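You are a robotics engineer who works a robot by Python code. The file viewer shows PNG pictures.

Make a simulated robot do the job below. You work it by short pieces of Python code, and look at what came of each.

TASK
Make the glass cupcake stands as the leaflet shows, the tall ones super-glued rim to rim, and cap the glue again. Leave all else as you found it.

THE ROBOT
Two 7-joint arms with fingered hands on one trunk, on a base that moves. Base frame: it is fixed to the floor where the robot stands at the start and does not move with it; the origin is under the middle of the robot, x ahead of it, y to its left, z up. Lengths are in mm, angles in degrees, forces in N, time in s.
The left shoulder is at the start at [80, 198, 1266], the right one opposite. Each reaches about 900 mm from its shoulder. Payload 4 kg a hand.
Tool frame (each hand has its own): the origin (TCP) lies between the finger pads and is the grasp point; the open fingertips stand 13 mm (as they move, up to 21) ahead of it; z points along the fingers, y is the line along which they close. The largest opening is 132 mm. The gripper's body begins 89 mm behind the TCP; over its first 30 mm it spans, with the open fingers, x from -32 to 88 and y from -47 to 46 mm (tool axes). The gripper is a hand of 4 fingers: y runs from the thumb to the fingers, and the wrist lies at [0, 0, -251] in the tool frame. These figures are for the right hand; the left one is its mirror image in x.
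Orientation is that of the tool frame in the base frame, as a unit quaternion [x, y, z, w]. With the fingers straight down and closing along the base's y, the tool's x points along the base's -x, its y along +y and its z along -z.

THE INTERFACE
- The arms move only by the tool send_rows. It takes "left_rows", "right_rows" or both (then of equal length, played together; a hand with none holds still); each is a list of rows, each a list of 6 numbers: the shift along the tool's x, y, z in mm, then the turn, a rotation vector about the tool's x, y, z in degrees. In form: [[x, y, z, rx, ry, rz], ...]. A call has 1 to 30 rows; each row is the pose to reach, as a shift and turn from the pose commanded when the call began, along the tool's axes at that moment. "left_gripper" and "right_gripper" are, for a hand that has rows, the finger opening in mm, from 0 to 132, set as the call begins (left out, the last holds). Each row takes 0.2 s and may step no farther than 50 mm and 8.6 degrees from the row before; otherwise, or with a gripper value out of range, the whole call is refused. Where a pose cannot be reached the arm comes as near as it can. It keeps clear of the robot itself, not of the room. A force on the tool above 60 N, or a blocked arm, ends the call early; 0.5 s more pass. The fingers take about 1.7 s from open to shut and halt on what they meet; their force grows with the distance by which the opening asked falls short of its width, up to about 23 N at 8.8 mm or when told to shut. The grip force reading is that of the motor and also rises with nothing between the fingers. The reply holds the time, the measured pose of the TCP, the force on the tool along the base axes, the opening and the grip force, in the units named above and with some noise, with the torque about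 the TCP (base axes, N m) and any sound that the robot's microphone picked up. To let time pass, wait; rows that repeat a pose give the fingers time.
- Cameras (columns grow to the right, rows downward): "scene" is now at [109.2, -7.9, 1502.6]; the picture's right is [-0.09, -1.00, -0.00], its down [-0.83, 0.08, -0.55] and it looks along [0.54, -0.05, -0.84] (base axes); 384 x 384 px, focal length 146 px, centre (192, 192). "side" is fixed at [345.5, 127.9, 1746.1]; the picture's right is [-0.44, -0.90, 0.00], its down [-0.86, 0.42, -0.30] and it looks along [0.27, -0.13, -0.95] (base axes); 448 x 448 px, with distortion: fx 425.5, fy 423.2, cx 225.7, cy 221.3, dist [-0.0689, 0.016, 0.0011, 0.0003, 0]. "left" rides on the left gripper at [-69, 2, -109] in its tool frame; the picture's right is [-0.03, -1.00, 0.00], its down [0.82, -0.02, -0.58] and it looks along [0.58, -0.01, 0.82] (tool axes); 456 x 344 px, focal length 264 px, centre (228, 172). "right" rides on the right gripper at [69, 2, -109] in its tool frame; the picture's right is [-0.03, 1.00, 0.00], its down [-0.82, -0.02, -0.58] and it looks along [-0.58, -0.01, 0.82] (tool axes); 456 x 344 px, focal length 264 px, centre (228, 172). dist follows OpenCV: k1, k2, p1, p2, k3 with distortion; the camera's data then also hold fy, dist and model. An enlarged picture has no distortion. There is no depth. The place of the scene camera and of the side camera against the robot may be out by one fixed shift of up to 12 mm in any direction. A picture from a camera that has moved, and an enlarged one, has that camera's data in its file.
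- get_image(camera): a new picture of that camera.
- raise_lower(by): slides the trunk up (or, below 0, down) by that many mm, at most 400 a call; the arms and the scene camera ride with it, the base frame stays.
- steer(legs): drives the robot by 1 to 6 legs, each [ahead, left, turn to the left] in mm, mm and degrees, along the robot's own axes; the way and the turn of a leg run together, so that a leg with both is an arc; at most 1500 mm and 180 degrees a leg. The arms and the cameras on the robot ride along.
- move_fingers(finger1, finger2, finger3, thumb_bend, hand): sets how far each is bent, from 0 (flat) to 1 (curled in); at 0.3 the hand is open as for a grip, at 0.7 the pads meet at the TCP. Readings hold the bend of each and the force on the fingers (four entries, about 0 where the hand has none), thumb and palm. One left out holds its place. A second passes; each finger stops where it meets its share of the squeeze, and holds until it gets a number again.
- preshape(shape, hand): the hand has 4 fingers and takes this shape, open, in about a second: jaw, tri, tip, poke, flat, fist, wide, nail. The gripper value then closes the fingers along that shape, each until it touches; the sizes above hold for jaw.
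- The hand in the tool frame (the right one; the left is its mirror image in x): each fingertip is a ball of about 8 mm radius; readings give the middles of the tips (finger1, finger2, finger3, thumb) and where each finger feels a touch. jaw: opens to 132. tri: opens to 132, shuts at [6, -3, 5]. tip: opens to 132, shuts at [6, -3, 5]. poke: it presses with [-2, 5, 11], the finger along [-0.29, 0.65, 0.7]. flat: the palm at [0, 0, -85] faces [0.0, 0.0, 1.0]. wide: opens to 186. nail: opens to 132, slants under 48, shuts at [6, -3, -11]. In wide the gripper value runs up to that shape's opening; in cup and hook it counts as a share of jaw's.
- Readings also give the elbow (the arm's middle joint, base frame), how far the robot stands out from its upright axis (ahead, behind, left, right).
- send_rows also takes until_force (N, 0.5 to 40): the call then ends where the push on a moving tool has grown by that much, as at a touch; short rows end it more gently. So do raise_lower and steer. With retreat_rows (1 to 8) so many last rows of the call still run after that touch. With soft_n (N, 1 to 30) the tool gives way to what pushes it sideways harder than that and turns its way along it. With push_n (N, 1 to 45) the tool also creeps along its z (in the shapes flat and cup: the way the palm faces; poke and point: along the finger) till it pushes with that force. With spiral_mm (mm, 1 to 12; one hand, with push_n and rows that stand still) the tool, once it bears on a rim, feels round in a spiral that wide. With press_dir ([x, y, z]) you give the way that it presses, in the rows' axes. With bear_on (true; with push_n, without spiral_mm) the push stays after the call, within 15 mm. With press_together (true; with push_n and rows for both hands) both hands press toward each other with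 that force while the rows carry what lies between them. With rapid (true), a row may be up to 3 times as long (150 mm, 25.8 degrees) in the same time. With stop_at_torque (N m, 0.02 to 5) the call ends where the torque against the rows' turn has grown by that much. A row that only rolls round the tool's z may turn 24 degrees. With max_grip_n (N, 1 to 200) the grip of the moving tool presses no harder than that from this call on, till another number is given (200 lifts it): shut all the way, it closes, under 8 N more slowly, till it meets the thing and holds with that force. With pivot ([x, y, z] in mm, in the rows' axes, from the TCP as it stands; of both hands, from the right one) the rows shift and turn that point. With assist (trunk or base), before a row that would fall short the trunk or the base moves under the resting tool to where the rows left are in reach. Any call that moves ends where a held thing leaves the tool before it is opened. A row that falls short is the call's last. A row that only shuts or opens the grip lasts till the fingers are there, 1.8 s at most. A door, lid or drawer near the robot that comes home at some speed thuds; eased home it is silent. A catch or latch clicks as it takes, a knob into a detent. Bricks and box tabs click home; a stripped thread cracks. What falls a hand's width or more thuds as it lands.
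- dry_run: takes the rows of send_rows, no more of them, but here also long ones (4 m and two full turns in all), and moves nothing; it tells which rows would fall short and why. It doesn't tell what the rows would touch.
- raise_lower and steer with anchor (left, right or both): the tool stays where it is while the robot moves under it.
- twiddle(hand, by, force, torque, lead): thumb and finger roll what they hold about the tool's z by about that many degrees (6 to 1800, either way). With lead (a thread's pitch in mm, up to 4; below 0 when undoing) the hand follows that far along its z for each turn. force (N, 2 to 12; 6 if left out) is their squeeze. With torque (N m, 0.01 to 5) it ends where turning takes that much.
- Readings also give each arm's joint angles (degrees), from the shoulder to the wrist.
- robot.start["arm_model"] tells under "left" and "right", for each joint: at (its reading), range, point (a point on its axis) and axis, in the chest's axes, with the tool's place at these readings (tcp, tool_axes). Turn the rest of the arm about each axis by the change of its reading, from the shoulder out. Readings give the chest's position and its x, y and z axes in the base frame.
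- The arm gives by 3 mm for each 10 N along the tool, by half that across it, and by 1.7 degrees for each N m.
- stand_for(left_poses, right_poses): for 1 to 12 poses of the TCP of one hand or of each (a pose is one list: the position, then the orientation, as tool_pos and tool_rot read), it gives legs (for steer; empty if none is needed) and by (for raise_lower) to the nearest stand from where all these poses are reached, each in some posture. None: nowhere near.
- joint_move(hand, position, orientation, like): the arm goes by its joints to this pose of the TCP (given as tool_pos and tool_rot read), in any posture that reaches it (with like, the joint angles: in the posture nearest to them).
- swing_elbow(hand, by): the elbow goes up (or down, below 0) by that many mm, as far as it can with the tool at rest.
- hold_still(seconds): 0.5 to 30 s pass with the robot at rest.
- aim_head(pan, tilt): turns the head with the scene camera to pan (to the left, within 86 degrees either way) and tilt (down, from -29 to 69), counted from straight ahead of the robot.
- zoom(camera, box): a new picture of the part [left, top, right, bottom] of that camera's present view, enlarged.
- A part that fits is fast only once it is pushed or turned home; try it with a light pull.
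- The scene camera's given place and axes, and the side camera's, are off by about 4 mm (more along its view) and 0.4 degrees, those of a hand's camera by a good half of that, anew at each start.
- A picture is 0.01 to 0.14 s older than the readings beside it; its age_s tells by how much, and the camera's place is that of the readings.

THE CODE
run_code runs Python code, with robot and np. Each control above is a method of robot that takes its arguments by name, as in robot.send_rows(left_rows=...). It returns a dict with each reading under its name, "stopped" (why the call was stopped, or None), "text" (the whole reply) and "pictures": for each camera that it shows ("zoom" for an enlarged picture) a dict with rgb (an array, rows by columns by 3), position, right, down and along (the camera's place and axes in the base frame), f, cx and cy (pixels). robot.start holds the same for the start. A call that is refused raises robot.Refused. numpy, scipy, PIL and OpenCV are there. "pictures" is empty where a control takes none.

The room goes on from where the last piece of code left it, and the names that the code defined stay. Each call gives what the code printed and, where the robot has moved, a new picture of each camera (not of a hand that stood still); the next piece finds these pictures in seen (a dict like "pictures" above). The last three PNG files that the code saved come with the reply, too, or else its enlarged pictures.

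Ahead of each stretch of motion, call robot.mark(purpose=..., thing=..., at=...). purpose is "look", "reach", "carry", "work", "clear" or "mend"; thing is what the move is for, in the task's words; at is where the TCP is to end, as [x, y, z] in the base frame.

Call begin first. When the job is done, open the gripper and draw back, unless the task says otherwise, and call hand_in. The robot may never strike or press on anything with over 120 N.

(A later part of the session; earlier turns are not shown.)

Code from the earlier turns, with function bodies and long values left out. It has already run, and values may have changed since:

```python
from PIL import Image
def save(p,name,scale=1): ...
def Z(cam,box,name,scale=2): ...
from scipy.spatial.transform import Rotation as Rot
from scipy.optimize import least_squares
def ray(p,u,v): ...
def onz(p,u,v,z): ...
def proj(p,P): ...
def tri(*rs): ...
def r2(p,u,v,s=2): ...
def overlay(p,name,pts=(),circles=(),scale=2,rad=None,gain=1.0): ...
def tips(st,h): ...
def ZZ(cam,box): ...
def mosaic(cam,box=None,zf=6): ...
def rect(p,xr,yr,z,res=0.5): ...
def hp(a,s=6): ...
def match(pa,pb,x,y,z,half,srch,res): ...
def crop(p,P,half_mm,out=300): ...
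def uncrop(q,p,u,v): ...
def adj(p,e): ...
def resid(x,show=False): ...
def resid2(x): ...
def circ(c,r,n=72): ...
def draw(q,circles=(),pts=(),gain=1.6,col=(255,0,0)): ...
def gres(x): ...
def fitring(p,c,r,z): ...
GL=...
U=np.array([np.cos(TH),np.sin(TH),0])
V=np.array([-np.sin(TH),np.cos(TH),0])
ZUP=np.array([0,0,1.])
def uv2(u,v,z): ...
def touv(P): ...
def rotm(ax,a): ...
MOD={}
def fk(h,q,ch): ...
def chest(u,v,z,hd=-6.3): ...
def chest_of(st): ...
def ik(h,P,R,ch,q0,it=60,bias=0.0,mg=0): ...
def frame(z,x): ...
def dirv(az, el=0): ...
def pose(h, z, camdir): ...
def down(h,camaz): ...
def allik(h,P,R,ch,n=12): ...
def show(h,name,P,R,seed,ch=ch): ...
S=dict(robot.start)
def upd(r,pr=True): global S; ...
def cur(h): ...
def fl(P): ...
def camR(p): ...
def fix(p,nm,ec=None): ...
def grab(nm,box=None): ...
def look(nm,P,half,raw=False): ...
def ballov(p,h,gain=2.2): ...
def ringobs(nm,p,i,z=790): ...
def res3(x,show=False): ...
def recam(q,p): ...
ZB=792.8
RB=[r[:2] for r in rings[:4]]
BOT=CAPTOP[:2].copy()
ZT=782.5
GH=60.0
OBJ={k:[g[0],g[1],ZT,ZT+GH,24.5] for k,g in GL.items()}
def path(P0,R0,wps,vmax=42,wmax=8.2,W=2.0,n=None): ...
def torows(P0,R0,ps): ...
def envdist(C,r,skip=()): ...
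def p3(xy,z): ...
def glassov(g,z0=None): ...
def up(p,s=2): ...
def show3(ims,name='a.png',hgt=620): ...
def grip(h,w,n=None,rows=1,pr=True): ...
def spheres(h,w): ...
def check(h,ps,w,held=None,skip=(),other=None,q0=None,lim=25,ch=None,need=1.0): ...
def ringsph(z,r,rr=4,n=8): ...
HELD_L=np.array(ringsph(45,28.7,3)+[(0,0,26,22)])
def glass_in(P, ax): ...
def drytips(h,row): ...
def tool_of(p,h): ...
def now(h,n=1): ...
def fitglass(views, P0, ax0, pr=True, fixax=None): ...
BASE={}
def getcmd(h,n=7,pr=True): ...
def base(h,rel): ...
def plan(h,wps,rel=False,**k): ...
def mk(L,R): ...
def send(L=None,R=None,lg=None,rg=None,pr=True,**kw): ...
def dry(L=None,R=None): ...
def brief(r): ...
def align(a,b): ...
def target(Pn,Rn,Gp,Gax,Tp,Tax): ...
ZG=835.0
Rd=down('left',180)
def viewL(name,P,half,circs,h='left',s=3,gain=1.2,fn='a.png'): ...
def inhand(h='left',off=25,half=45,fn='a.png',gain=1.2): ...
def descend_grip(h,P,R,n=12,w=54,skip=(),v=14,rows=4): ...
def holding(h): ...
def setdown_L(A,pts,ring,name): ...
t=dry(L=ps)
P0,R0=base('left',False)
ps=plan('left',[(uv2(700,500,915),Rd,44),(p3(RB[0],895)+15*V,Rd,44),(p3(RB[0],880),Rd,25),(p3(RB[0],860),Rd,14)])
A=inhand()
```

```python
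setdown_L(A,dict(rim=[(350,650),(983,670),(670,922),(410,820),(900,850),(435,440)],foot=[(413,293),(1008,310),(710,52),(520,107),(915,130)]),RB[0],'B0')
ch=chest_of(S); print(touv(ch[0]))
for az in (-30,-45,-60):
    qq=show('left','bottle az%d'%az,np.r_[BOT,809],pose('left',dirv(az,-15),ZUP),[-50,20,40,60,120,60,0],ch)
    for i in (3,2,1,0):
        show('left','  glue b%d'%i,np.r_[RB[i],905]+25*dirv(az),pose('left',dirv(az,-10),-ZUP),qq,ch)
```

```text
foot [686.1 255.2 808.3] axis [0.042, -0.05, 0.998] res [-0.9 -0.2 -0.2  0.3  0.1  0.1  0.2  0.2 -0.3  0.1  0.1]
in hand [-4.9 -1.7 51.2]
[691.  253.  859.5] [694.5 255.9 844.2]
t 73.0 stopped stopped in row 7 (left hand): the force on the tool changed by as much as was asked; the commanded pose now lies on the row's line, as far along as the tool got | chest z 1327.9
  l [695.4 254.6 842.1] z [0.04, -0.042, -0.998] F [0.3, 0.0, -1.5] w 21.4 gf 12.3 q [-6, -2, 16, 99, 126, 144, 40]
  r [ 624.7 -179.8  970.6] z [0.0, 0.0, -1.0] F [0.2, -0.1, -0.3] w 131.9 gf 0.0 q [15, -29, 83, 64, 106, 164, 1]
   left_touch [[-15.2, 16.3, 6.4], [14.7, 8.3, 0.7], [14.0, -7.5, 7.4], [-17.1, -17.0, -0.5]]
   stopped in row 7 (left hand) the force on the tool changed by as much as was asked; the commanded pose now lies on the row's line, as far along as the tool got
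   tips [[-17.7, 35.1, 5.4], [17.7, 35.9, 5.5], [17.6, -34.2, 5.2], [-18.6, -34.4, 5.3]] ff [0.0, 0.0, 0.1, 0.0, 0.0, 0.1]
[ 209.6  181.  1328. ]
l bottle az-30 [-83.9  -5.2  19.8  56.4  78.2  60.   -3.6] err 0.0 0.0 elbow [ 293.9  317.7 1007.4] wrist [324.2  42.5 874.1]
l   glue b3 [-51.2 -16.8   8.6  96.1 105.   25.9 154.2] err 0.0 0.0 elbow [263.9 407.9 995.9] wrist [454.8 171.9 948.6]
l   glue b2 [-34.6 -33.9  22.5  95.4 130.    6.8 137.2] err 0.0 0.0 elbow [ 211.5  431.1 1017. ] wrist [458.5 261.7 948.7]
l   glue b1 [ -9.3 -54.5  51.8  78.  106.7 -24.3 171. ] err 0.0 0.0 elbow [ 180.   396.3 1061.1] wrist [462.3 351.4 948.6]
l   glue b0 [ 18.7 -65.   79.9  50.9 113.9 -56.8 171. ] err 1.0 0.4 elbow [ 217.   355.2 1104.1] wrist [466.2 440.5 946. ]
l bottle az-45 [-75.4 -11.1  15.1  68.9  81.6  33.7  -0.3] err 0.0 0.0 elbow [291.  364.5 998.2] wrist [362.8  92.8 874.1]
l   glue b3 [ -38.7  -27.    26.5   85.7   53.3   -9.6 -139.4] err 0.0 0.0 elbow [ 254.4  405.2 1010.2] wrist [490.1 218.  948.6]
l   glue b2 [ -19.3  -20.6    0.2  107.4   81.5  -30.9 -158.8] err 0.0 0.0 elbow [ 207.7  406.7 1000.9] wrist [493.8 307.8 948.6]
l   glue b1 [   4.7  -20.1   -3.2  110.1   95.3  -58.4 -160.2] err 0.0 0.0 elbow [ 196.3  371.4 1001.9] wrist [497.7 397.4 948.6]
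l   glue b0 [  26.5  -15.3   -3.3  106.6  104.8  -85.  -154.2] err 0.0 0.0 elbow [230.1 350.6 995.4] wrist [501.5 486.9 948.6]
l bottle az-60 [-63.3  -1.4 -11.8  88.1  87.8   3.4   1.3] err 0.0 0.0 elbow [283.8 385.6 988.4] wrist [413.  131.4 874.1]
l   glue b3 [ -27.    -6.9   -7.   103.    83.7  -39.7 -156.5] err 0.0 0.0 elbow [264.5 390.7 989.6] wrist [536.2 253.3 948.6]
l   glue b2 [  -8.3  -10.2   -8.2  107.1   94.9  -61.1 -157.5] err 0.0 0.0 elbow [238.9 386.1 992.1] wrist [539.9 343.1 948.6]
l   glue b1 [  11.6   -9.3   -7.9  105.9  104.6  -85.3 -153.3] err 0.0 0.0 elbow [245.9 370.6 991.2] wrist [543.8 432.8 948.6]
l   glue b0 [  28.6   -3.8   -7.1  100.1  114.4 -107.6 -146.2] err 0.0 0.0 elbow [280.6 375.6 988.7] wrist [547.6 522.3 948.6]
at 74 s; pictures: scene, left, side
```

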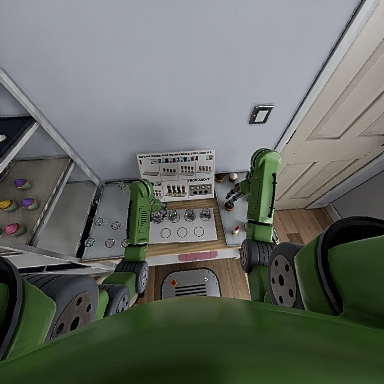

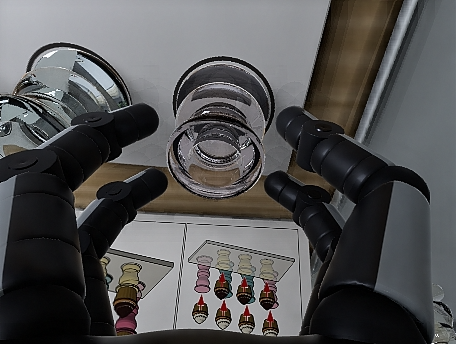

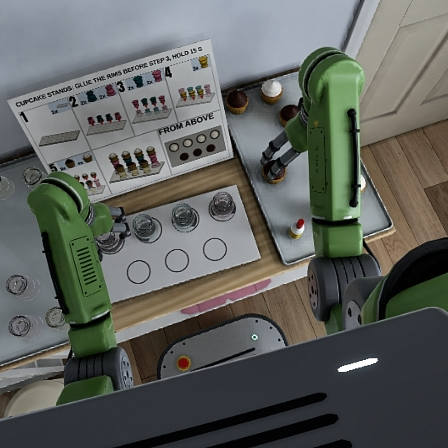

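```python
robot.mark(purpose='reach',thing='glue cap',at=fl(p3(BOT,870)))
r=upd(robot.preshape(shape='tip',hand='right')); print(r['text'])
```

```text
t 75.3 stopped None | chest z 1328.0
  l [695.1 254.6 842.4] z [0.04, -0.042, -0.998] F [0.2, -0.2, 0.6] w 54.5 gf 0.1 q [-6, -2, 16, 99, 126, 144, 40]
  r [ 624.4 -179.8  970.8] z [-0.0, 0.002, -1.0] F [0.5, -1.0, -0.7] w 131.9 gf 0.0 q [15, -29, 83, 64, 106, 164, 1]
t: 75.3
left_tool_pos: [695.1, 254.6, 842.4]
left_tool_rot: [0.998, -0.054, 0.019, 0.022]
left_contact_force: [0.2, -0.2, 0.6]
left_wrist_torque: [0.0, 0.04, 0.0]
left_width: 54.5
left_gripper_force: 0.1
left_shape: jaw
left_bend: [0.54, 0.54, 0.54, 0.53]
left_finger forces: [0.0, 0.0, 0.0, 0.0, 0.0, 0.0]
left_fingertips: [[-17.7, 35.1, 5.4], [17.7, 35.9, 5.5], [18.3, -34.9, 5.7], [-18.6, -34.4, 5.3]]
left_joint angles: [-6.3, -1.6, 15.9, 99.3, 125.5, 143.7, 40.3]
left_elbow: [395.4, 329.1, 1007.0]
right_tool_pos: [624.4, -179.8, 970.8]
right_tool_rot: [0.053, 0.999, 0.001, 0.0]
right_contact_force: [0.5, -1.0, -0.7]
right_wrist_torque: [0.01, -0.05, 0.0]
right_width: 131.9
right_gripper_force: 0.0
right_shape: tip
right_bend: [0.3, 0.3, 0.3, 0.3]
right_finger forces: [0.1, 0.0, 0.1, 0.1, 0.0, 0.0]
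right_fingertips: [[18.5, 74.8, 5.6], [-17.9, 73.9, 5.7], [-17.9, -74.2, 5.1], [17.2, -75.1, 5.2]]
right_joint angles: [15.4, -28.7, 82.8, 64.0, 106.1, 163.6, 0.7]
right_elbow: [356.0, -74.1, 1110.5]
trunk travel left (down, up): [-737.0, 103.0]
robot x, y, heading: [228.3, 160.7, -6.1]
stands out: [505.0, 275.0, 275.0, 377.0]
chest position: [228.1, 156.9, 1328.0]
chest axes: [[0.9943, -0.1064, -0.0017], [0.1064, 0.9943, 0.0003], [0.0017, -0.0005, 1.0]]
head pan, tilt: [-5.4, 56.8]
stops so far: 1
at 75 s; pictures: scene, side
```

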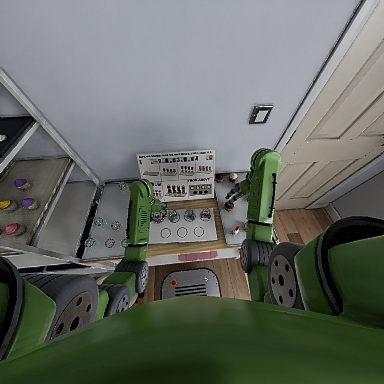

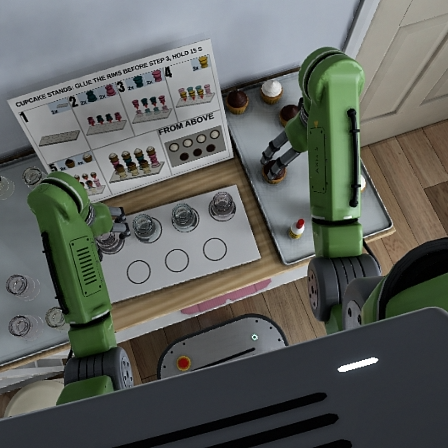

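```python
AZB=-45; EB=15
Rb=pose('left',dirv(AZB,-EB),ZUP); zb=Rb[:,2]
ZBG=811.0   # height of the point midway between the finger pairs
Pb=p3(BOT,ZBG)-4.8*zb
P0,R0=base('left',False)
qa=np.array(S['left_joint angles']); qb_=ik('left',Pb-50*zb+[0,0,10],Rb,chest_of(S),[-70,-11,15,69,82,34,0],100,bias=2)[0]; print(qb_)
for s_ in np.linspace(0,1,6):
    p,Rr,pts,_=fk('left',qa+(qb_-qa)*s_,chest_of(S)); print(touv(p),touv(Rr[:,2]).round(2).tolist(),touv(-Rr[:,0]).round(2).tolist())
print(np.degrees(Rot.from_matrix(Rb@R0.T).magnitude()))
from scipy.spatial.transform import Slerp
def slerp(Ra,Rb_,t): return Slerp([0,1],Rot.from_matrix([Ra,Rb_]))([t]).as_matrix()[0]
for t_ in (.25,.5,.75):
    Rr=slerp(R0,Rb,t_); print(touv(Rr[:,2]).round(2).tolist(),touv(-Rr[:,0]).round(2).tolist())
Rc=down('right',135)
for z in (868,900,930): show('right','cap %d'%z,p3(BOT,z)-18*Rc[:,0],Rc,S['right_joint angles'],chest_of(S))
```

```text
left cmd [694.2 256.6 843.5] meas-cmd [ 0.9 -2.  -1.1] rot [0.22, 0.17, -0.08]
[-81.4 -23.2  20.8  79.3  87.   40.9  -9.1]
[662.1 329.7 844.4] [0.05, -0.04, -1.0] [-1.0, -0.0, -0.04]
[671.2 319.2 817.8] [0.22, 0.27, -0.94] [-0.83, 0.56, -0.03]
[690.5 274.8 820.9] [0.53, 0.37, -0.76] [-0.36, 0.91, 0.19]
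[689.2 182.8 837.7] [0.82, 0.19, -0.54] [0.17, 0.83, 0.54]
[630.2  61.3 848. ] [0.91, -0.23, -0.35] [0.41, 0.35, 0.84]
[497.1 -41.3 835.2] [0.68, -0.68, -0.26] [0.18, -0.18, 0.97]
143.60734636145094
[-0.01, -0.41, -0.91] [-0.88, -0.43, 0.2]
[0.12, -0.7, -0.71] [-0.55, -0.64, 0.54]
[0.38, -0.8, -0.46] [-0.15, -0.54, 0.83]
r cap 868 [ 16.5 -28.9  37.3 107.2 113.6 155.3  52.3] err 0.0 0.0 elbow [ 268.1   -9.9 1020.3] wrist [ 547.4  -91.4 1119.3]
r cap 900 [ 16.5 -36.8  53.6 100.6 108.4 161.1  47.1] err 0.0 0.0 elbow [ 271.2  -10.8 1043.2] wrist [ 547.4  -91.4 1151.3]
r cap 930 [ 16.5 -45.2  69.5  93.4 107.3 162.3  46. ] err 0.0 0.0 elbow [ 271.9  -11.  1071.6] wrist [ 547.4  -91.4 1181.3]
at 75 s; pictures: scene, side
```

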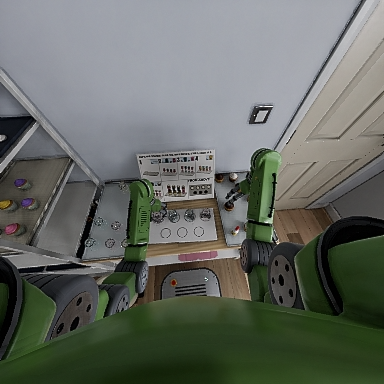

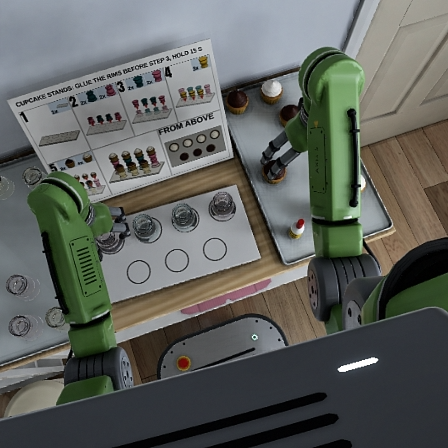

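```python
def jR(h,qa,qb,s_): return fk(h,qa+(qb-qa)*s_,chest_of(S))[1]
Ppre=Pb-50*zb+[0,0,4]
tc=[(0.2,uv2(660,320,900)),(0.4,uv2(650,270,905)),(0.6,uv2(620,170,905)),(0.8,uv2(555,55,885)),(0.92,uv2(508,-15,850))]
wL=[(P0+[0,0,38],R0,20)]+[(P,jR('left',qa,qb_,s_)) for s_,P in tc]+[(Ppre,Rb,20)]
psL=plan('left',wL,wmax=8.4); print(len(psL))
PcH=p3(BOT,925)-18*Rc[:,0]
psR=plan('right',[(PcH+[0,0,12],Rc,20),(PcH,Rc,12)])
check('left',psL,54,other=('right',100,[psR[-1]]),need=None); check('right',psR,100,need=None)
n1=len(psL)//2
t=dry(L=psL[:30],R=psR)
```

```text
30
   right cmd [ 622.9 -179.4  971.5] meas-cmd [ 1.5 -0.4 -0.7] rot [0.09, -0.0, 0.1]
 check left 30 rows; ik (0.0, 0.0, 29) q [-81.4 -20.   15.   81.7  86.6  40.8  -8.5] {'table': (19.3, 29, 10), 'board': (13.9, 29, 16), 'lips': (9.8, 29, 10), 'bottle': (23.0, 26, 0), 'B1': (14.3, 13, 15), 'B0': (3.1, 0, 5)}
 check right 9 rows; ik (0.0, 0.0, 8) q [ 16.5 -44.7  68.2  93.7 109.1 160.4  47.8] {}
 dry: left hand would fall short: row 25, 26, 27, 28, 29, 30 (row 25: the arm would meet the other arm; short by 23.0 mm and 300.0 degrees; another posture of the arm reaches the last pose; with assist the robot looks for a place from which the rows are in reach); right hand would fall short: row 5, 6, 7, 8, 9, 10, 11, 12, 13, 14, 15, 16, 17, 18, 19, 20, 21, 22, 23, 24, 25 (row 5: the arm would meet the robot's body; short by 9.0 mm and 4.0 degrees; the last pose is in reach with the trunk moved by 50.0 mm; with assist the robot looks for a place from which the rows are in reach)
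at 75 s; pictures: scene, side
```

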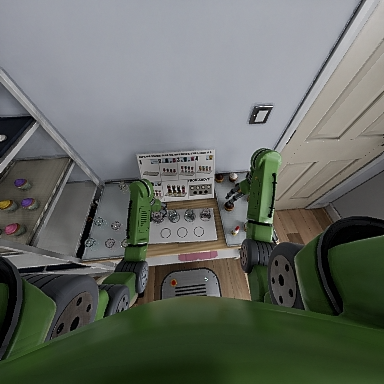

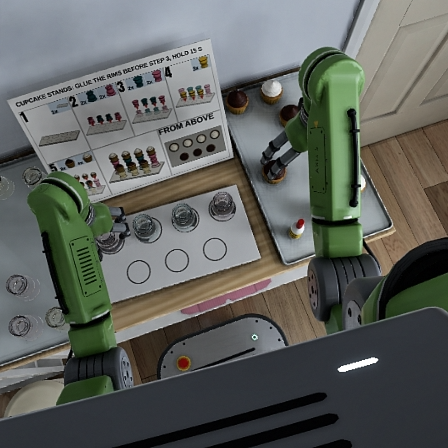

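```python
def shifted(ps,d): return [(P-d,R) for P,R in ps]
def sub(ps,n=30):
    if len(ps)<=n: return ps
    return [ps[i] for i in np.unique(np.round(np.linspace(0,len(ps)-1,n)).astype(int))]
def drylong(L=None,R=None):
    if L is not None and R is not None:
        n=max(len(L),len(R)); L=L+[L[-1]]*(n-len(L)); R=R+[R[-1]]*(n-len(R))
    return dry(L=sub(L) if L is not None else None,R=sub(R) if R is not None else None)
PR0,RR0=base('right',False)
for nm,d in (('trunk+70',np.array([0,0,70.])),('back 90',-90*U),('back 60, +40',-60*U+[0,0,40])):
    print(nm)
    L=path(P0+d,R0,[(P0+[0,0,70]+d*[1,1,0],R0,20)]+[(P,jR('left',qa,qb_,s_)) for s_,P in tc]+[(Ppre,Rb,20),(Pb,Rb,20)])
    drylong(L=shifted(L,d))
    Rr=path(PR0+d,RR0,[(p3(BOT,950)-18*Rc[:,0],Rc,20),(p3(BOT,868)-18*Rc[:,0],Rc,20)])
    drylong(R=shifted(Rr,d))
    drylong(L=shifted(L,d),R=shifted([(PR0+d,RR0)]*len(L)+Rr,d))
```

```text
trunk+70
 dry: left hand would fall short: row 22, 23, 24, 25, 26, 27, 28, 29, 30 (row 22: joint 5 at its end (1 is at the shoulder); short by 11.0 mm and 140.0 degrees; another posture of the arm reaches the last pose; with assist the robot looks for a place from which the rows are in reach)
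 dry: every row is in reach
 dry: left hand would fall short: row 16, 17, 18, 19, 20, 21, 22, 23, 24, 25, 26, 27, 28, 29, 30 (row 16: joint 5 at its end (1 is at the shoulder); short by 11.0 mm and 140.0 degrees; another posture of the arm reaches the last pose; with assist the robot looks for a place from which the rows are in reach)
back 90
 dry: left hand would fall short: row 23 (row 23: the arm would meet the other arm; short by 21.0 mm and 282.0 degrees; another posture of the arm reaches the last pose; with assist the robot looks for a place from which the rows are in reach)
 dry: every row is in reach
 dry: left hand would fall short: row 18 (row 18: the arm would meet the other arm; short by 42.0 mm and 274.0 degrees; another posture of the arm reaches the last pose; with assist the robot looks for a place from which the rows are in reach)
back 60, +40
 dry: left hand would fall short: row 23 (row 23: the arm would meet the other arm; short by 19.0 mm and 252.0 degrees; another posture of the arm reaches the last pose; with assist the robot looks for a place from which the rows are in reach)
 dry: every row is in reach
 dry: left hand would fall short: row 17 (row 17: the arm would meet the other arm; short by 19.0 mm and 252.0 degrees; another posture of the arm reaches the last pose; with assist the robot looks for a place from which the rows are in reach)
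at 75 s; pictures: scene, side
```

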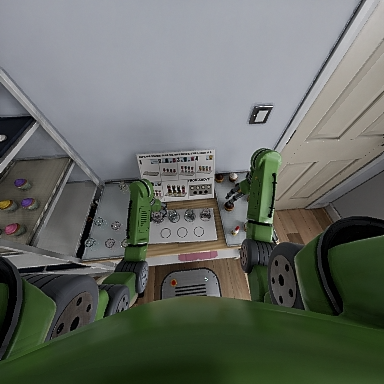

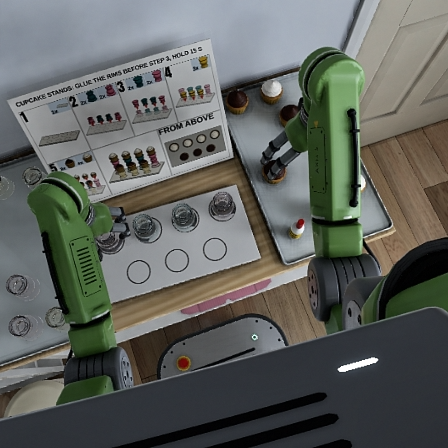

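```python
def torows(P0,R0,ps):
    out=[]; prev=np.zeros(3)
    for P,R in ps:
        rv=np.degrees(Rot.from_matrix(R0.T@R).as_rotvec()); a=np.linalg.norm(rv)
        if a>1e-6:
            alt=rv*(a-360)/a
            if np.linalg.norm(alt-prev)<np.linalg.norm(rv-prev): rv=alt
        prev=rv; out.append([round(float(x),2) for x in np.r_[R0.T@(P-P0),rv]])
    return out
for nm,d in (('here',np.zeros(3)),('trunk+60',np.array([0,0,60.])),('back 90',-90*U)):
    print(nm)
    L=path(P0+d,R0,[(P0+[0,0,60]+d*[1,1,0],R0,20)]+[(P,jR('left',qa,qb_,s_)) for s_,P in tc]+[(Ppre,Rb,20),(Pb,Rb,20)])
    drylong(L=shifted(L,d))
    Rr=path(PR0+d,RR0,[(p3(BOT,950)-18*Rc[:,0],Rc,20),(p3(BOT,868)-18*Rc[:,0],Rc,20)])
    drylong(L=shifted(L,d),R=shifted([(PR0+d,RR0)]*len(L)+Rr,d))
rows=np.array(torows(P0,R0,psL)); print(np.linalg.norm(np.diff(rows[:,3:],axis=0),axis=1))
```

```text
here
 dry: every row is in reach
 dry: right hand would fall short: row 25, 26, 27 (row 25: the arm would meet the robot's body; short by 7.0 mm and 3.0 degrees; another posture of the arm reaches the last pose; with assist the robot looks for a place from which the rows are in reach)
trunk+60
 dry: every row is in reach
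 dry: every row is in reach
back 90
 dry: every row is in reach
 dry: every row is in reach
[0.  2.5 6.5 8.4 8.4 8.3 8.4 8.4 8.3 8.4 8.4 8.3 8.3 8.4 8.4 8.4 8.4 8.4 8.4 8.4 8.4 8.4 8.5 8.5 8.6 8.7 8.9 6.6 2.4]
at 75 s; pictures: scene, side
```

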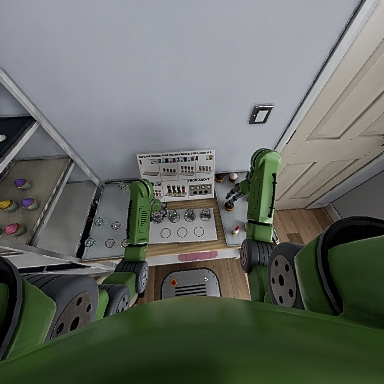

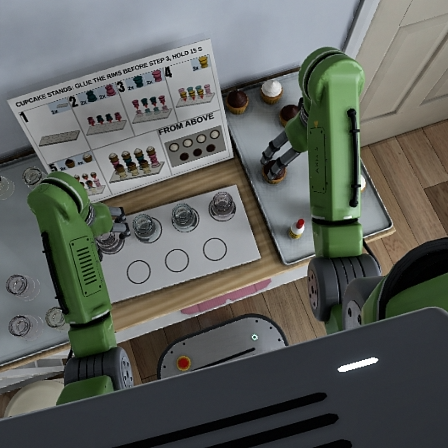

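```python
chN=(chest_of(S)[0]+[0,0,60],chest_of(S)[1])
for AZB in (-75,-85):
    Rb=pose('left',dirv(AZB,-EB),ZUP); zb=Rb[:,2]; Pb=p3(BOT,ZBG)-4.8*zb
    qg=show('left','bottle %d'%AZB,Pb,Rb,[-45,0,0,80,100,-45,0],chN)
for i in (3,2,1,0):
    show('left','  glue b%d'%i,np.r_[RB[i],903]+28*dirv(-55),pose('left',dirv(-55,-15),-ZUP),qg+[0,0,0,0,0,0,-150],chN)
Pj=Pb-75*zb+[0,0,70]
Rj=pose('left',dirv(AZB,-22),ZUP)
qj=show('left','joint target',Pj,Rj,qg,chN)
for s_ in np.linspace(0,1,11):
    p,Rr,pts,_=fk('left',qa+(qj-qa)*s_,chN); A_=P0+[0,0,60]; d=(Pj-A_)/np.linalg.norm(Pj-A_)
    print(touv(p),touv(Rr[:,2]).round(2).tolist(),'dev',np.linalg.norm(np.cross(p-A_,d)).round())
```

```text
l bottle -75 [-50.3   2.7  -6.8  66.7 121.  -30.4 -24.7] err 0.0 0.0 elbow [ 307.3  354.9 1050.2] wrist [470.4 160.2 877.4]
l bottle -85 [-43.3   6.8  -6.2  61.1 112.4 -47.6 -13.7] err 0.0 0.0 elbow [ 329.2  339.6 1053.7] wrist [512.8 167.7 877.4]
l   glue b3 [ -31.2  -10.9    3.1   88.7   80.6  -28.  -161.5] err 0.0 0.0 elbow [ 271.   388.9 1051.8] wrist [524.3 236.6 968. ]
l   glue b2 [ -12.6  -15.6    2.5   93.5   91.   -48.8 -164.9] err 0.0 0.0 elbow [ 240.1  389.5 1054.6] wrist [528.  326.3 968. ]
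l   glue b1 [   8.3  -15.5    2.7   93.3   98.4  -73.1 -162.7] err 0.0 0.0 elbow [ 240.3  372.2 1054.5] wrist [531.8 416.  968. ]
l   glue b0 [  26.7  -10.5    3.    88.5  105.2  -95.8 -157.8] err 0.0 0.0 elbow [ 272.1  371.6 1051.7] wrist [535.6 505.5 968. ]
l joint target [-34.3 -16.3   8.1  93.8  81.9 -61.1  28.4] err 0.0 0.0 elbow [ 257.7  399.  1055.5] wrist [507.3 230.1 995.8]
[662.1 329.7 904.4] [0.05, -0.04, -1.0] dev 1.0
[698.9 384.1 900.9] [0.23, 0.24, -0.94] dev 15.0
[742.7 417.1 923.7] [0.44, 0.44, -0.78] dev 47.0
[786.4 418.7 963.8] [0.66, 0.5, -0.56] dev 102.0
[ 821.1  385.1 1008.7] [0.85, 0.42, -0.31] dev 165.0
[ 837.3  319.6 1045.7] [0.97, 0.21, -0.1] dev 219.0
[ 827.5  232.6 1064. ] [0.99, -0.1, 0.03] dev 249.0
[ 787.5  139.9 1057. ] [0.9, -0.43, 0.07] dev 243.0
[ 718.8   59.6 1023.7] [0.7, -0.72, -0.0] dev 196.0
[628.2   8.4 968.7] [0.41, -0.9, -0.16] dev 112.0
[527.8  -1.9 901.7] [0.08, -0.92, -0.37] dev 0.0
at 75 s; pictures: none, as the robot has not moved
```

```python
def pitchrange(h,Wp,ch):
    m=MOD[h]; out=[]
    for j3 in np.linspace(-26,95,12):
        f=lambda x: fk(h,[x[0],x[1],j3,x[2],90,0,0],ch)[2][5]-Wp
        s=least_squares(f,[-30,0,70],bounds=([-107,-66,2],[107,124,147]))
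        if s.cost<0.5: out.append((round(j3),round(s.x[0]),round(s.x[1]+j3+s.x[2]-90)))
    return out
for Wp in (uv2(440,250,1000),uv2(460,240,980),uv2(480,235,960)): print(pitchrange('left',Wp,chN))
AZB=-85; Rb=pose('left',dirv(AZB,-EB),ZUP); zb=Rb[:,2]; Pb=p3(BOT,ZBG)-4.8*zb; Ppre=Pb-45*zb+[0,0,4]
d=np.array([0,0,60.])
def byw(W,R): return (W+251*R[:,2],R)
qh=ik('left',*byw(uv2(430,255,1000),pose('left',dirv(-15,-18),ZUP)),chN,[-45,-20,15,85,100,30,0],100,bias=2)[0]; print(qh)
Rs=[fk('left',qa+(qh-qa)*s_,chN)[1] for s_ in(.25,.5,.75,1)]
w1=[(uv2(665,325,912),Rs[0]),(uv2(672,295,915),Rs[1]),(uv2(672,250,918),Rs[2]),byw(uv2(430,255,1000),Rs[3])]
w2=[byw(uv2(465,240,985),pose('left',dirv(-42,-14),ZUP)),byw(uv2(500,225,950),pose('left',dirv(-70,-15),ZUP)),(Ppre+[0,0,10]-15*zb,Rb,30),(Ppre,Rb,15)]
L=path(P0+d,R0,w1+w2); print(len(L))
qq=check('left',L,54,ch=chN,other=('right',132,[(PR0+d,RR0)]),need=None)
drylong(L=shifted(L,d))
L2=path(Ppre,Rb,[(uv2(600,230,1000),pose('left',-V,ZUP)),(p3(GL['Pm'],900),down('left',-90))])
t=dry(L=shifted(sub(L,22)+sub(L2,8),d))
```

```text
[(-26, -40, -6), (-15, -40, -5), (-4, -40, -5), (7, -40, -6), (18, -40, -7), (29, -40, -9), (40, -40, -12), (51, -40, -15), (62, -40, -18), (73, -40, -22), (84, -40, -26), (95, -40, -32)]
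[(-26, -39, -8), (-15, -39, -8), (-4, -39, -8), (7, -39, -9), (18, -39, -10), (29, -39, -12), (40, -39, -14), (51, -39, -17), (62, -39, -21), (73, -39, -25), (84, -39, -30), (95, -39, -35)]
[(-26, -37, -11), (-15, -37, -11), (-4, -37, -11), (7, -37, -12), (18, -37, -13), (29, -37, -15), (40, -37, -17), (51, -37, -20), (62, -37, -24), (73, -37, -29), (84, -37, -34)]
[-41.3 -36.7  22.4  95.7 104.9  31.3 -24.7]
36
 check left 36 rows; ik (0.0, 0.0, 35) q [-37.4 -20.5  47.2  28.5 117.  -55.  -19.3] {'table': (18.0, 35, 10), 'board': (17.6, 35, 17), 'lips': (8.5, 35, 15), 'B3': (11.8, 30, 16), 'B1': (22.9, 15, 15)}
 dry: every row is in reach
 dry: every row is in reach
at 75 s; pictures: scene, side
```

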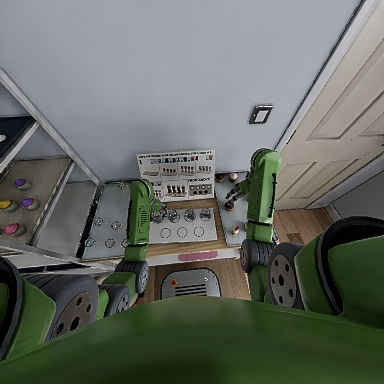

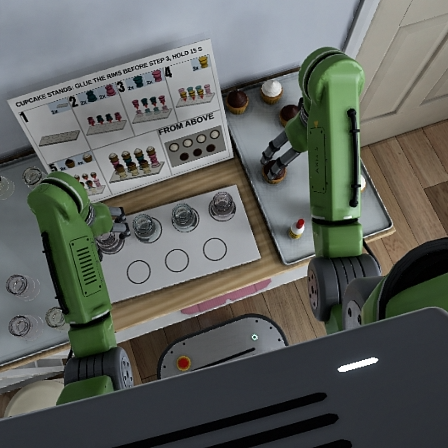

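```python
def fitplan(h,wps,rel=False,**k):
    for wm in (8.4,8.1,7.7,7.2,6.6,6.0):
        ps=plan(h,wps,rel=rel,wmax=wm,**k); rows=np.array([[0]*6]+torows(*BASE[h],ps))
        if np.linalg.norm(np.diff(rows[:,3:],axis=0),axis=1).max()<8.55: return ps
    raise Exception('turn too fast')
robot.mark(purpose='clear',thing='pink glass on its ring',at=fl(P0+[0,0,60]))
r=upd(robot.raise_lower(by=60),False); CMD={'left':None,'right':None}
robot.mark(purpose='reach',thing='glue bottle',at=fl(Pb))
psL=fitplan('left',w1); check('left',psL,54,other=('right',132,[cur('right')])); assert 'every row' in dry(L=psL)
r=send(L=psL,lg=52)
w2=[byw(uv2(462,240,990),pose('left',dirv(-42,-14),ZUP)),byw(uv2(490,228,965),pose('left',dirv(-70,-15),ZUP)),(Ppre+[0,0,16]-15*zb,Rb,30),(Ppre,Rb,12)]
psL=fitplan('left',w2)
Rc=down('right',90+5)
PcH=p3(BOT,930)-18*Rc[:,0]
psR=fitplan('right',[(PcH+[0,0,45],Rc,20),(PcH,Rc,14)])
n=max(len(psL),len(psR))
check('left',psL+[psL[-1]]*(n-len(psL)),52,other=('right',60,psR)); check('right',psR,60); assert 'every row' in dry(L=psL,R=psR)
r=send(L=psL,R=psR,rg=40); print(S['right_fingertips'],S['right_bend'])
```

```text
left cmd [694.7 255.9 903.4] meas-cmd [ 0.9 -0.7 -0.1] rot [0.22, 0.16, -0.06]
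 check left 25 rows; ik (0.0, 0.0, 24) q [-41.4 -31.6  12.4 101.8 107.   32.  -27.5] {'B1': (22.9, 15, 15)}
 dry: every row is in reach
t 81.9 stopped None | chest z 1388.0
  l [678.7 119.8 922. ] z [0.918, -0.247, -0.312] F [-0.7, 0.5, -0.1] w 52.6 gf 0.2 q [-41, -31, 11, 103, 108, 32, -28]
  r [ 623.3 -180.5 1031.8] z [-0.0, 0.002, -1.0] F [0.4, -0.2, -0.7] w 131.9 gf 0.1 q [15, -28, 83, 64, 106, 164, 0]
   right cmd [ 622.8 -179.5 1031.5] meas-cmd [ 0.5 -1.   0.3] rot [0.09, -0.0, 0.09]
 check left 16 rows; ik (0.0, 0.0, 15) q [-37.3 -20.   44.   32.5 115.7 -54.8 -17.6] {'table': (18.0, 15, 10), 'board': (17.6, 12, 17), 'lips': (8.5, 15, 15)}
 check right 16 rows; ik (0.0, 0.0, 15) q [ 18.2 -34.3  43.2 105.2 116.8 151.7  93.8] {}
 dry: every row is in reach
t 86.7 stopped None | chest z 1396.3
  l [522.5 -87.8 828.7] z [0.08, -0.963, -0.259] F [0.2, 0.6, 0.0] w 52.7 gf 0.0 q [-37, -19, 51, 19, 121, -56, -24]
  r [ 522.9 -155.7  929.6] z [-0.0, 0.003, -1.0] F [-0.3, 0.1, -0.3] w 39.7 gf 0.0 q [18, -32, 38, 107, 118, 150, 95]
[[18.1, 27.8, 4.8], [-17.9, 27.4, 5.7], [-18.4, -28.1, 4.5], [18.1, -28.6, 4.8]] [0.58, 0.58, 0.58, 0.58]
at 87 s; pictures: scene, right, left, side
```

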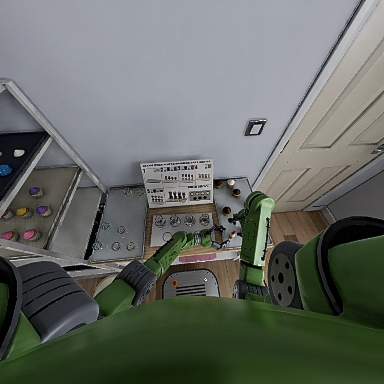

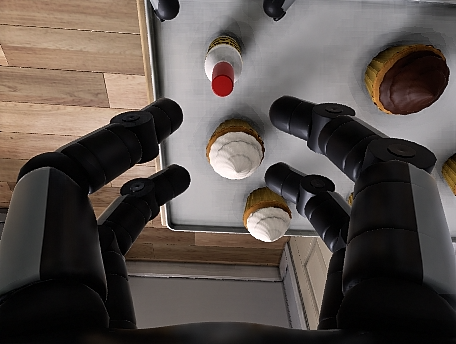

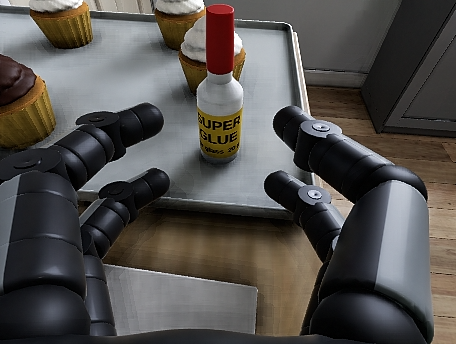

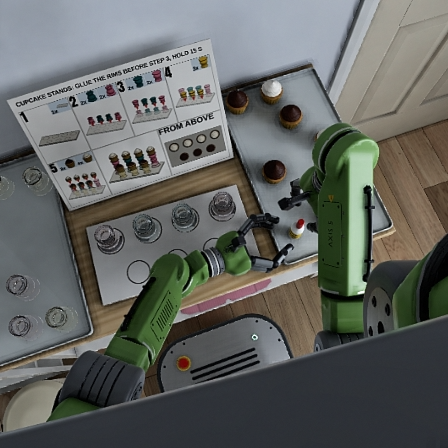

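```python
A=up(look('left',p3(BOT,832),62),3); Bv=up(look('right',p3(BOT,840),35),2)
prof=[(783,13.5),(786,14.3),(829,14.5),(844,7),(850.5,7.5),(878.2,6.5)]
Image.fromarray(draw(A,[circ((*BOT,z),r,40) for z,r in prof],gain=1.0,col=(0,0,255))).save('a.png')
Image.fromarray(draw(Bv,[circ((*BOT,z),r,40) for z,r in prof],gain=1.0,col=(0,0,255))).save('b.png')
print(now('left')[0],CMD['left'][0],now('right')[0],CMD['right'][0])
```

```text
[523.8 -88.8 828.8] [523.7 -88.8 827.9] [ 522.4 -157.3  928. ] [ 522.2 -154.9  930. ]
at 87 s; pictures: a.png, b.png
```

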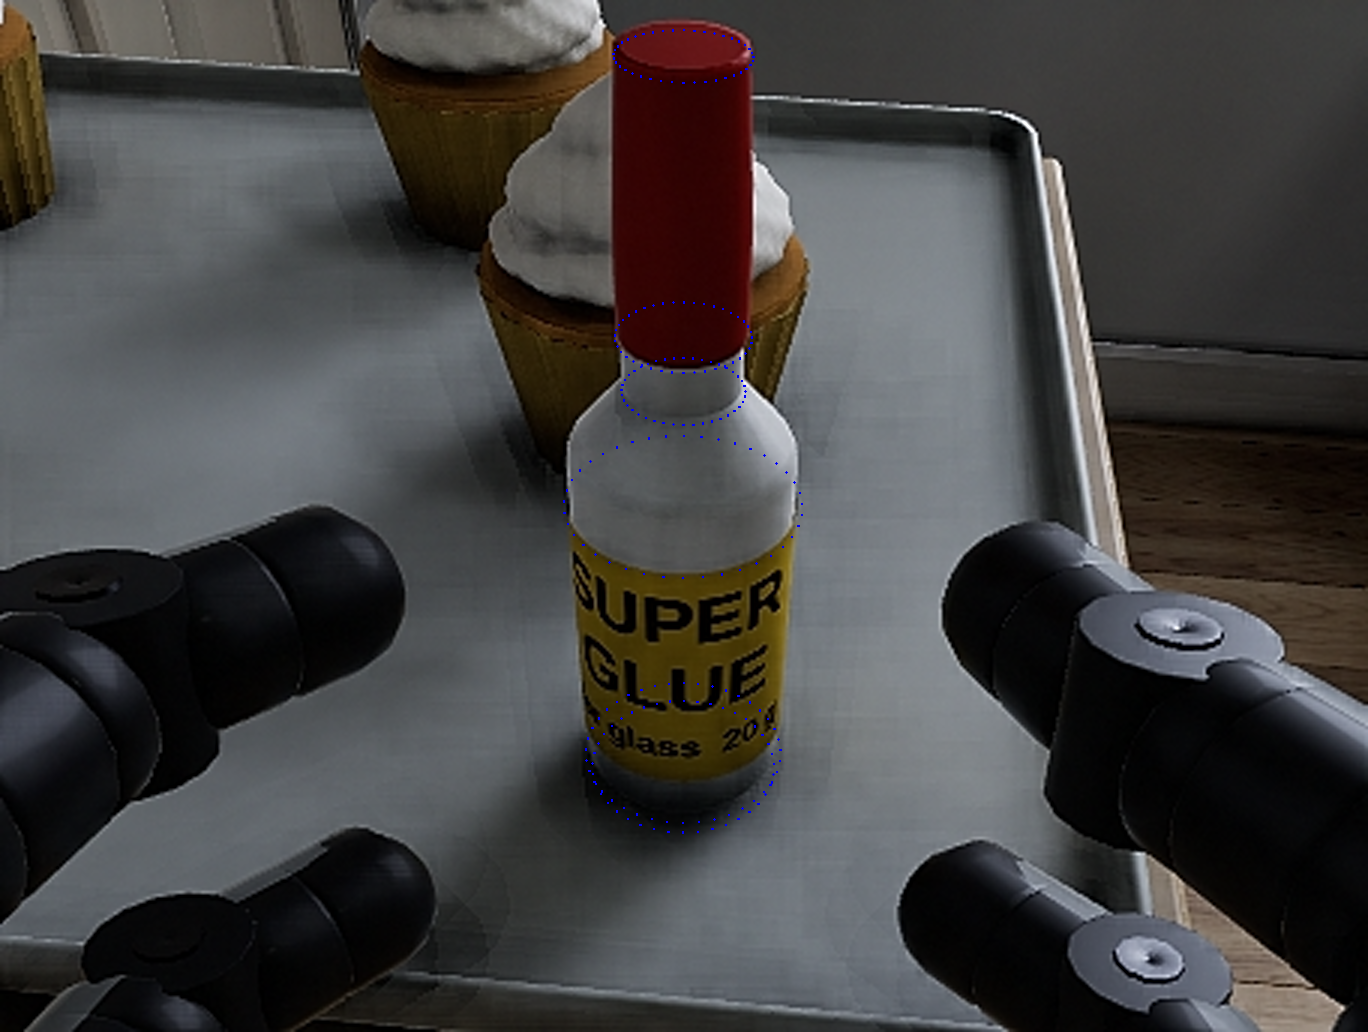

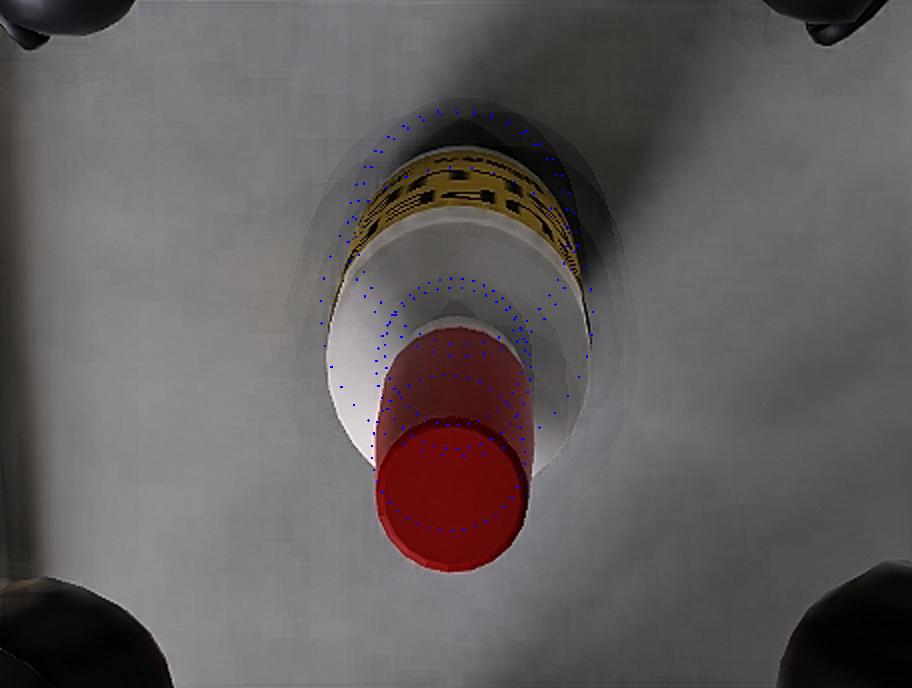

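```python
Pc,e=tri(ray(A,683,44),ray(Bv,452,494)); print('cap top',Pc,e)
BOT=np.array([522.6,-138.8]); OBJ['bottle']=[*BOT,ZT,878,14.5]
ZBG=812.5; Pb=p3(BOT,ZBG)-4.8*zb
psL=plan('left',[(Pb,Rb,14)]); check('left',psL,52)
r=send(L=psL,pr=False)
r=grip('left',0,12,rows=3)
robot.mark(purpose='reach',thing='glue cap',at=fl(p3(BOT,870)-18*Rc[:,0]))
psR=plan('right',[(p3(BOT,892)-18*Rc[:,0],Rc,14)]); check('right',psR,40,other=('left',28,[cur('left')]),need=0)
r=send(R=psR,rg=30); print(S['right_fingertips'],S['right_bend'],S['left_fingertips'],S['left_finger forces'])
A=up(look('left',p3(BOT,832),62),2); Bv=up(look('right',p3(BOT,870),35),2)
prof=[(786,14.2),(829,14.2),(844,7),(850.5,7.5),(878.2,6.5)]
show3([draw(x,[circ((*BOT,z),r_,40) for z,r_ in prof],tips(S,'right'),gain=1.2,col=(0,0,255)) for x in (A,Bv)],hgt=688)
print(now('right')[0],CMD['right'][0])
```

```text
cap top [ 522.7 -140.2  878.1] [0.0, 0.0]
 check left 6 rows; ik (0.0, 0.0, 5) q [-43.4  -4.8  29.8  27.8 122.8 -50.2 -25.9] {'table': (3.8, 5, 10), 'board': (13.2, 3, 18), 'lips': (4.1, 3, 16), 'bottle': (10.5, 4, 5)}
t 90.6 stopped None | chest z 1396.3
  l [ 523.2 -135.3  812.4] z [0.08, -0.963, -0.259] F [0.3, -0.4, 0.3] w 24.3 gf 11.8 q [-44, -5, 37, 17, 127, -52, -31]
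  r [ 523.  -155.8  929.4] z [-0.002, 0.004, -1.0] F [-0.3, 0.0, 0.7] w 39.7 gf 0.1 q [18, -32, 38, 107, 118, 150, 95]
   left_mean force [0.09, 0.0, -0.01]
   left_touch [[-18.2, 13.0, 1.9], [18.1, 14.2, 5.5], [17.8, -14.1, 5.7], [-17.9, -13.6, 2.5]]
   right_mean force [0.1, -0.08, 0.05]
   tips [[-17.4, 17.4, 3.7], [18.8, 19.0, 3.7], [17.3, -19.0, 5.2], [-18.4, -18.5, 3.9]] ff [9.8, 9.8, 9.7, 0.0, 9.0, 0.0]
 check right 5 rows; ik (0.0, 0.0, 4) q [ 18.4 -27.8  28.9 107.4 126.6 139.2 103.4] {'bottle': (7.8, 4, 15)}
t 92.2 stopped None | chest z 1396.3
  l [ 523.  -135.3  812.3] z [0.081, -0.963, -0.258] F [0.2, -0.7, 0.3] w 24.0 gf 11.9 q [-44, -5, 37, 17, 127, -52, -31]
  r [ 523.3 -156.5  890.8] z [-0.002, 0.004, -1.0] F [-0.1, -0.1, 0.8] w 31.0 gf 0.2 q [19, -28, 28, 108, 127, 139, 103]
   left_touch [[-18.1, 13.6, 3.2], [18.9, 13.9, 4.3], [17.5, -14.2, 5.5], [-17.3, -12.5, 3.2]]
[[17.6, 22.2, 4.9], [-18.3, 22.7, 5.1], [-18.5, -21.4, 4.7], [18.3, -22.6, 4.3]] [0.61, 0.61, 0.61, 0.6] [[-18.6, 17.6, 5.8], [18.8, 19.0, 3.7], [17.7, -18.5, 4.1], [-18.4, -18.5, 3.9]] [9.5, 9.7, 9.9, 0.1, 9.2, 0.0]
[ 521.  -157.6  888.5] [ 522.2 -156.8  892. ]
at 92 s; pictures: scene, right, left, side, a.png
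```

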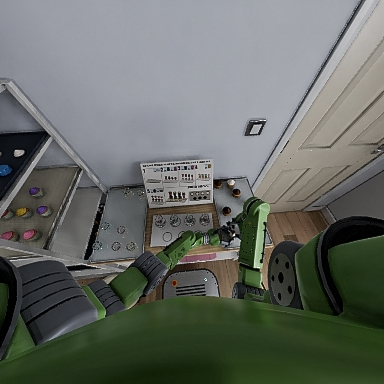

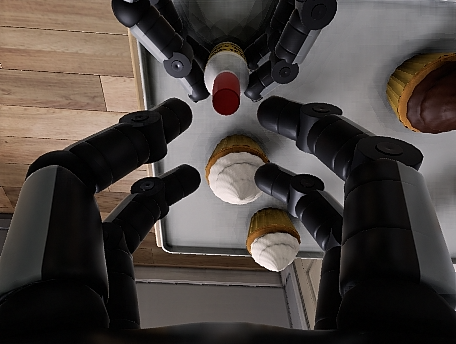

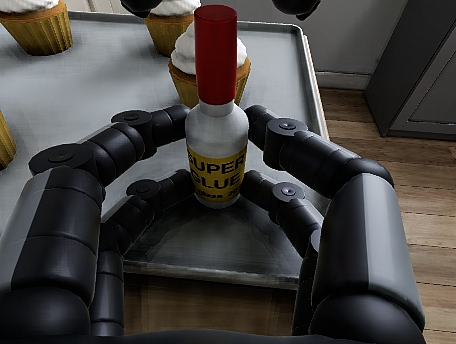

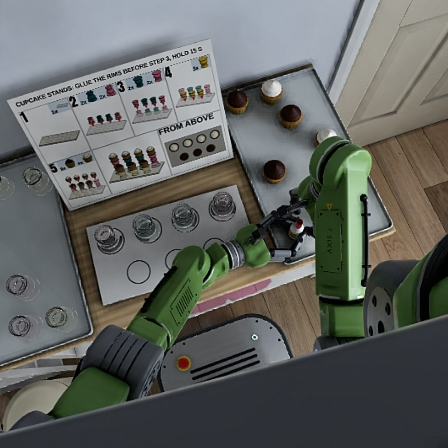

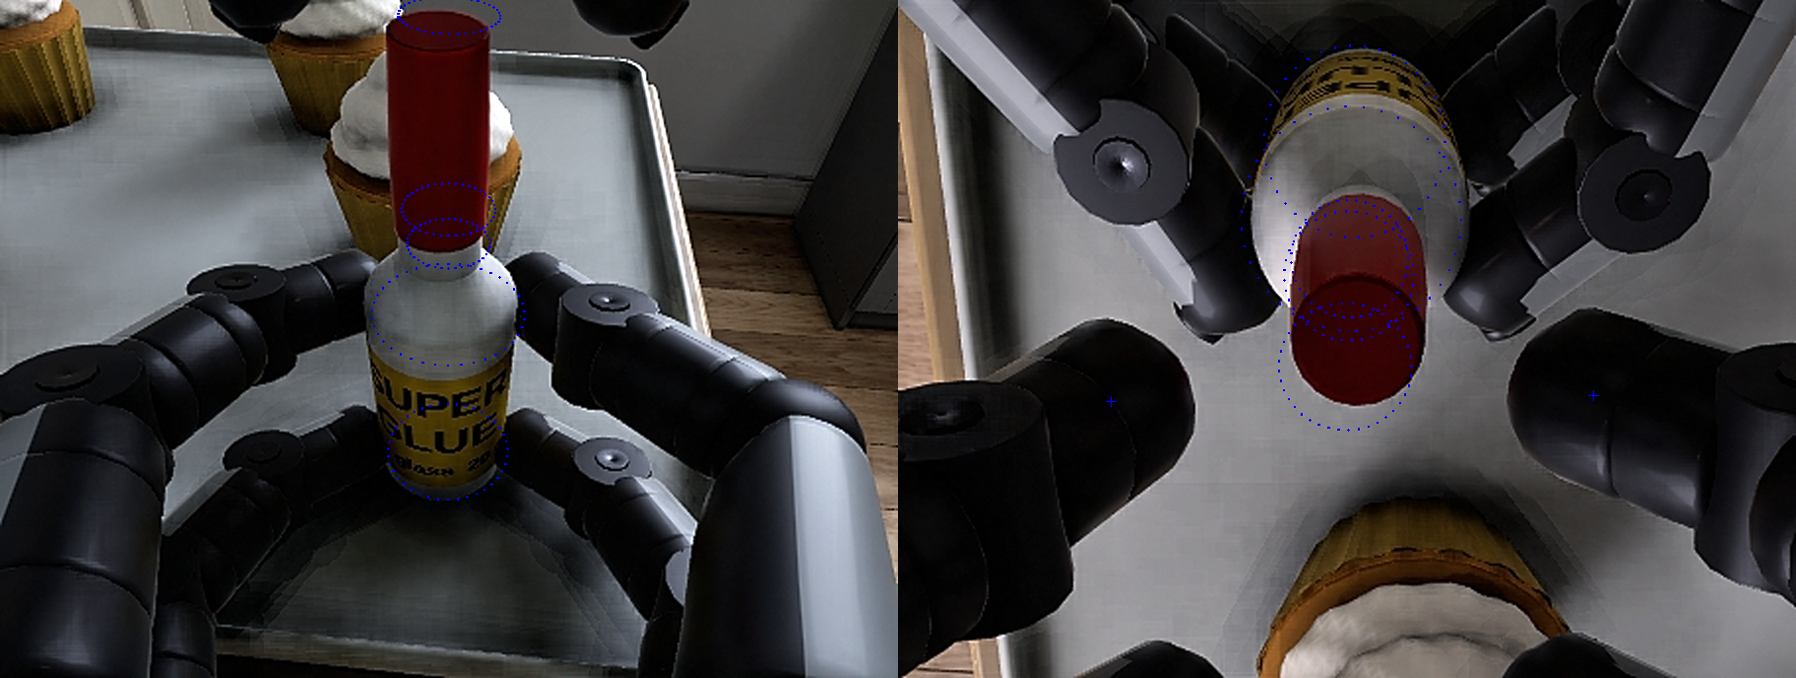

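```python
Pc,e=tri(ray(A,444.6,30.5),ray(Bv,468,345)); print('cap top',Pc,e)
Pn,Rn=now('right'); ct=Rn.T@(Pc-Pn); print('cap top in R tool',ct)
Pcmd,Rcmd=base('right',False)
move=np.array([ct[0]-18,ct[1],ct[2]+13-5]); print(move)
psR=plan('right',[(Pcmd+Rcmd@move,Rcmd,9)]); check('right',psR,30,other=('left',24,[cur('left')]),need=None)
r=send(R=psR,pr=False)
A=up(look('left',p3(BOT,850),50),2); Bv=up(look('right',p3(BOT,865),35),2)
show3([draw(x,[],tips(S,'right'),gain=1.4,col=(0,0,255)) for x in (A,Bv)],hgt=660)
```

```text
cap top [ 524.1 -136.2  877.3] [0.1, 0.1]
cap top in R tool [21.4  2.7 11.2]
[ 3.4  2.7 19.2]
 check right 5 rows; ik (0.0, 0.0, 4) q [ 17.5 -25.5  24.1 107.2 130.3 134.  108. ] {'Wn': (22.3, 4, 5), 'bottle': (-2.9, 4, 10), 'otherhand': (17.6, 4, 15)}
at 93 s; pictures: scene, right, side, a.png
```

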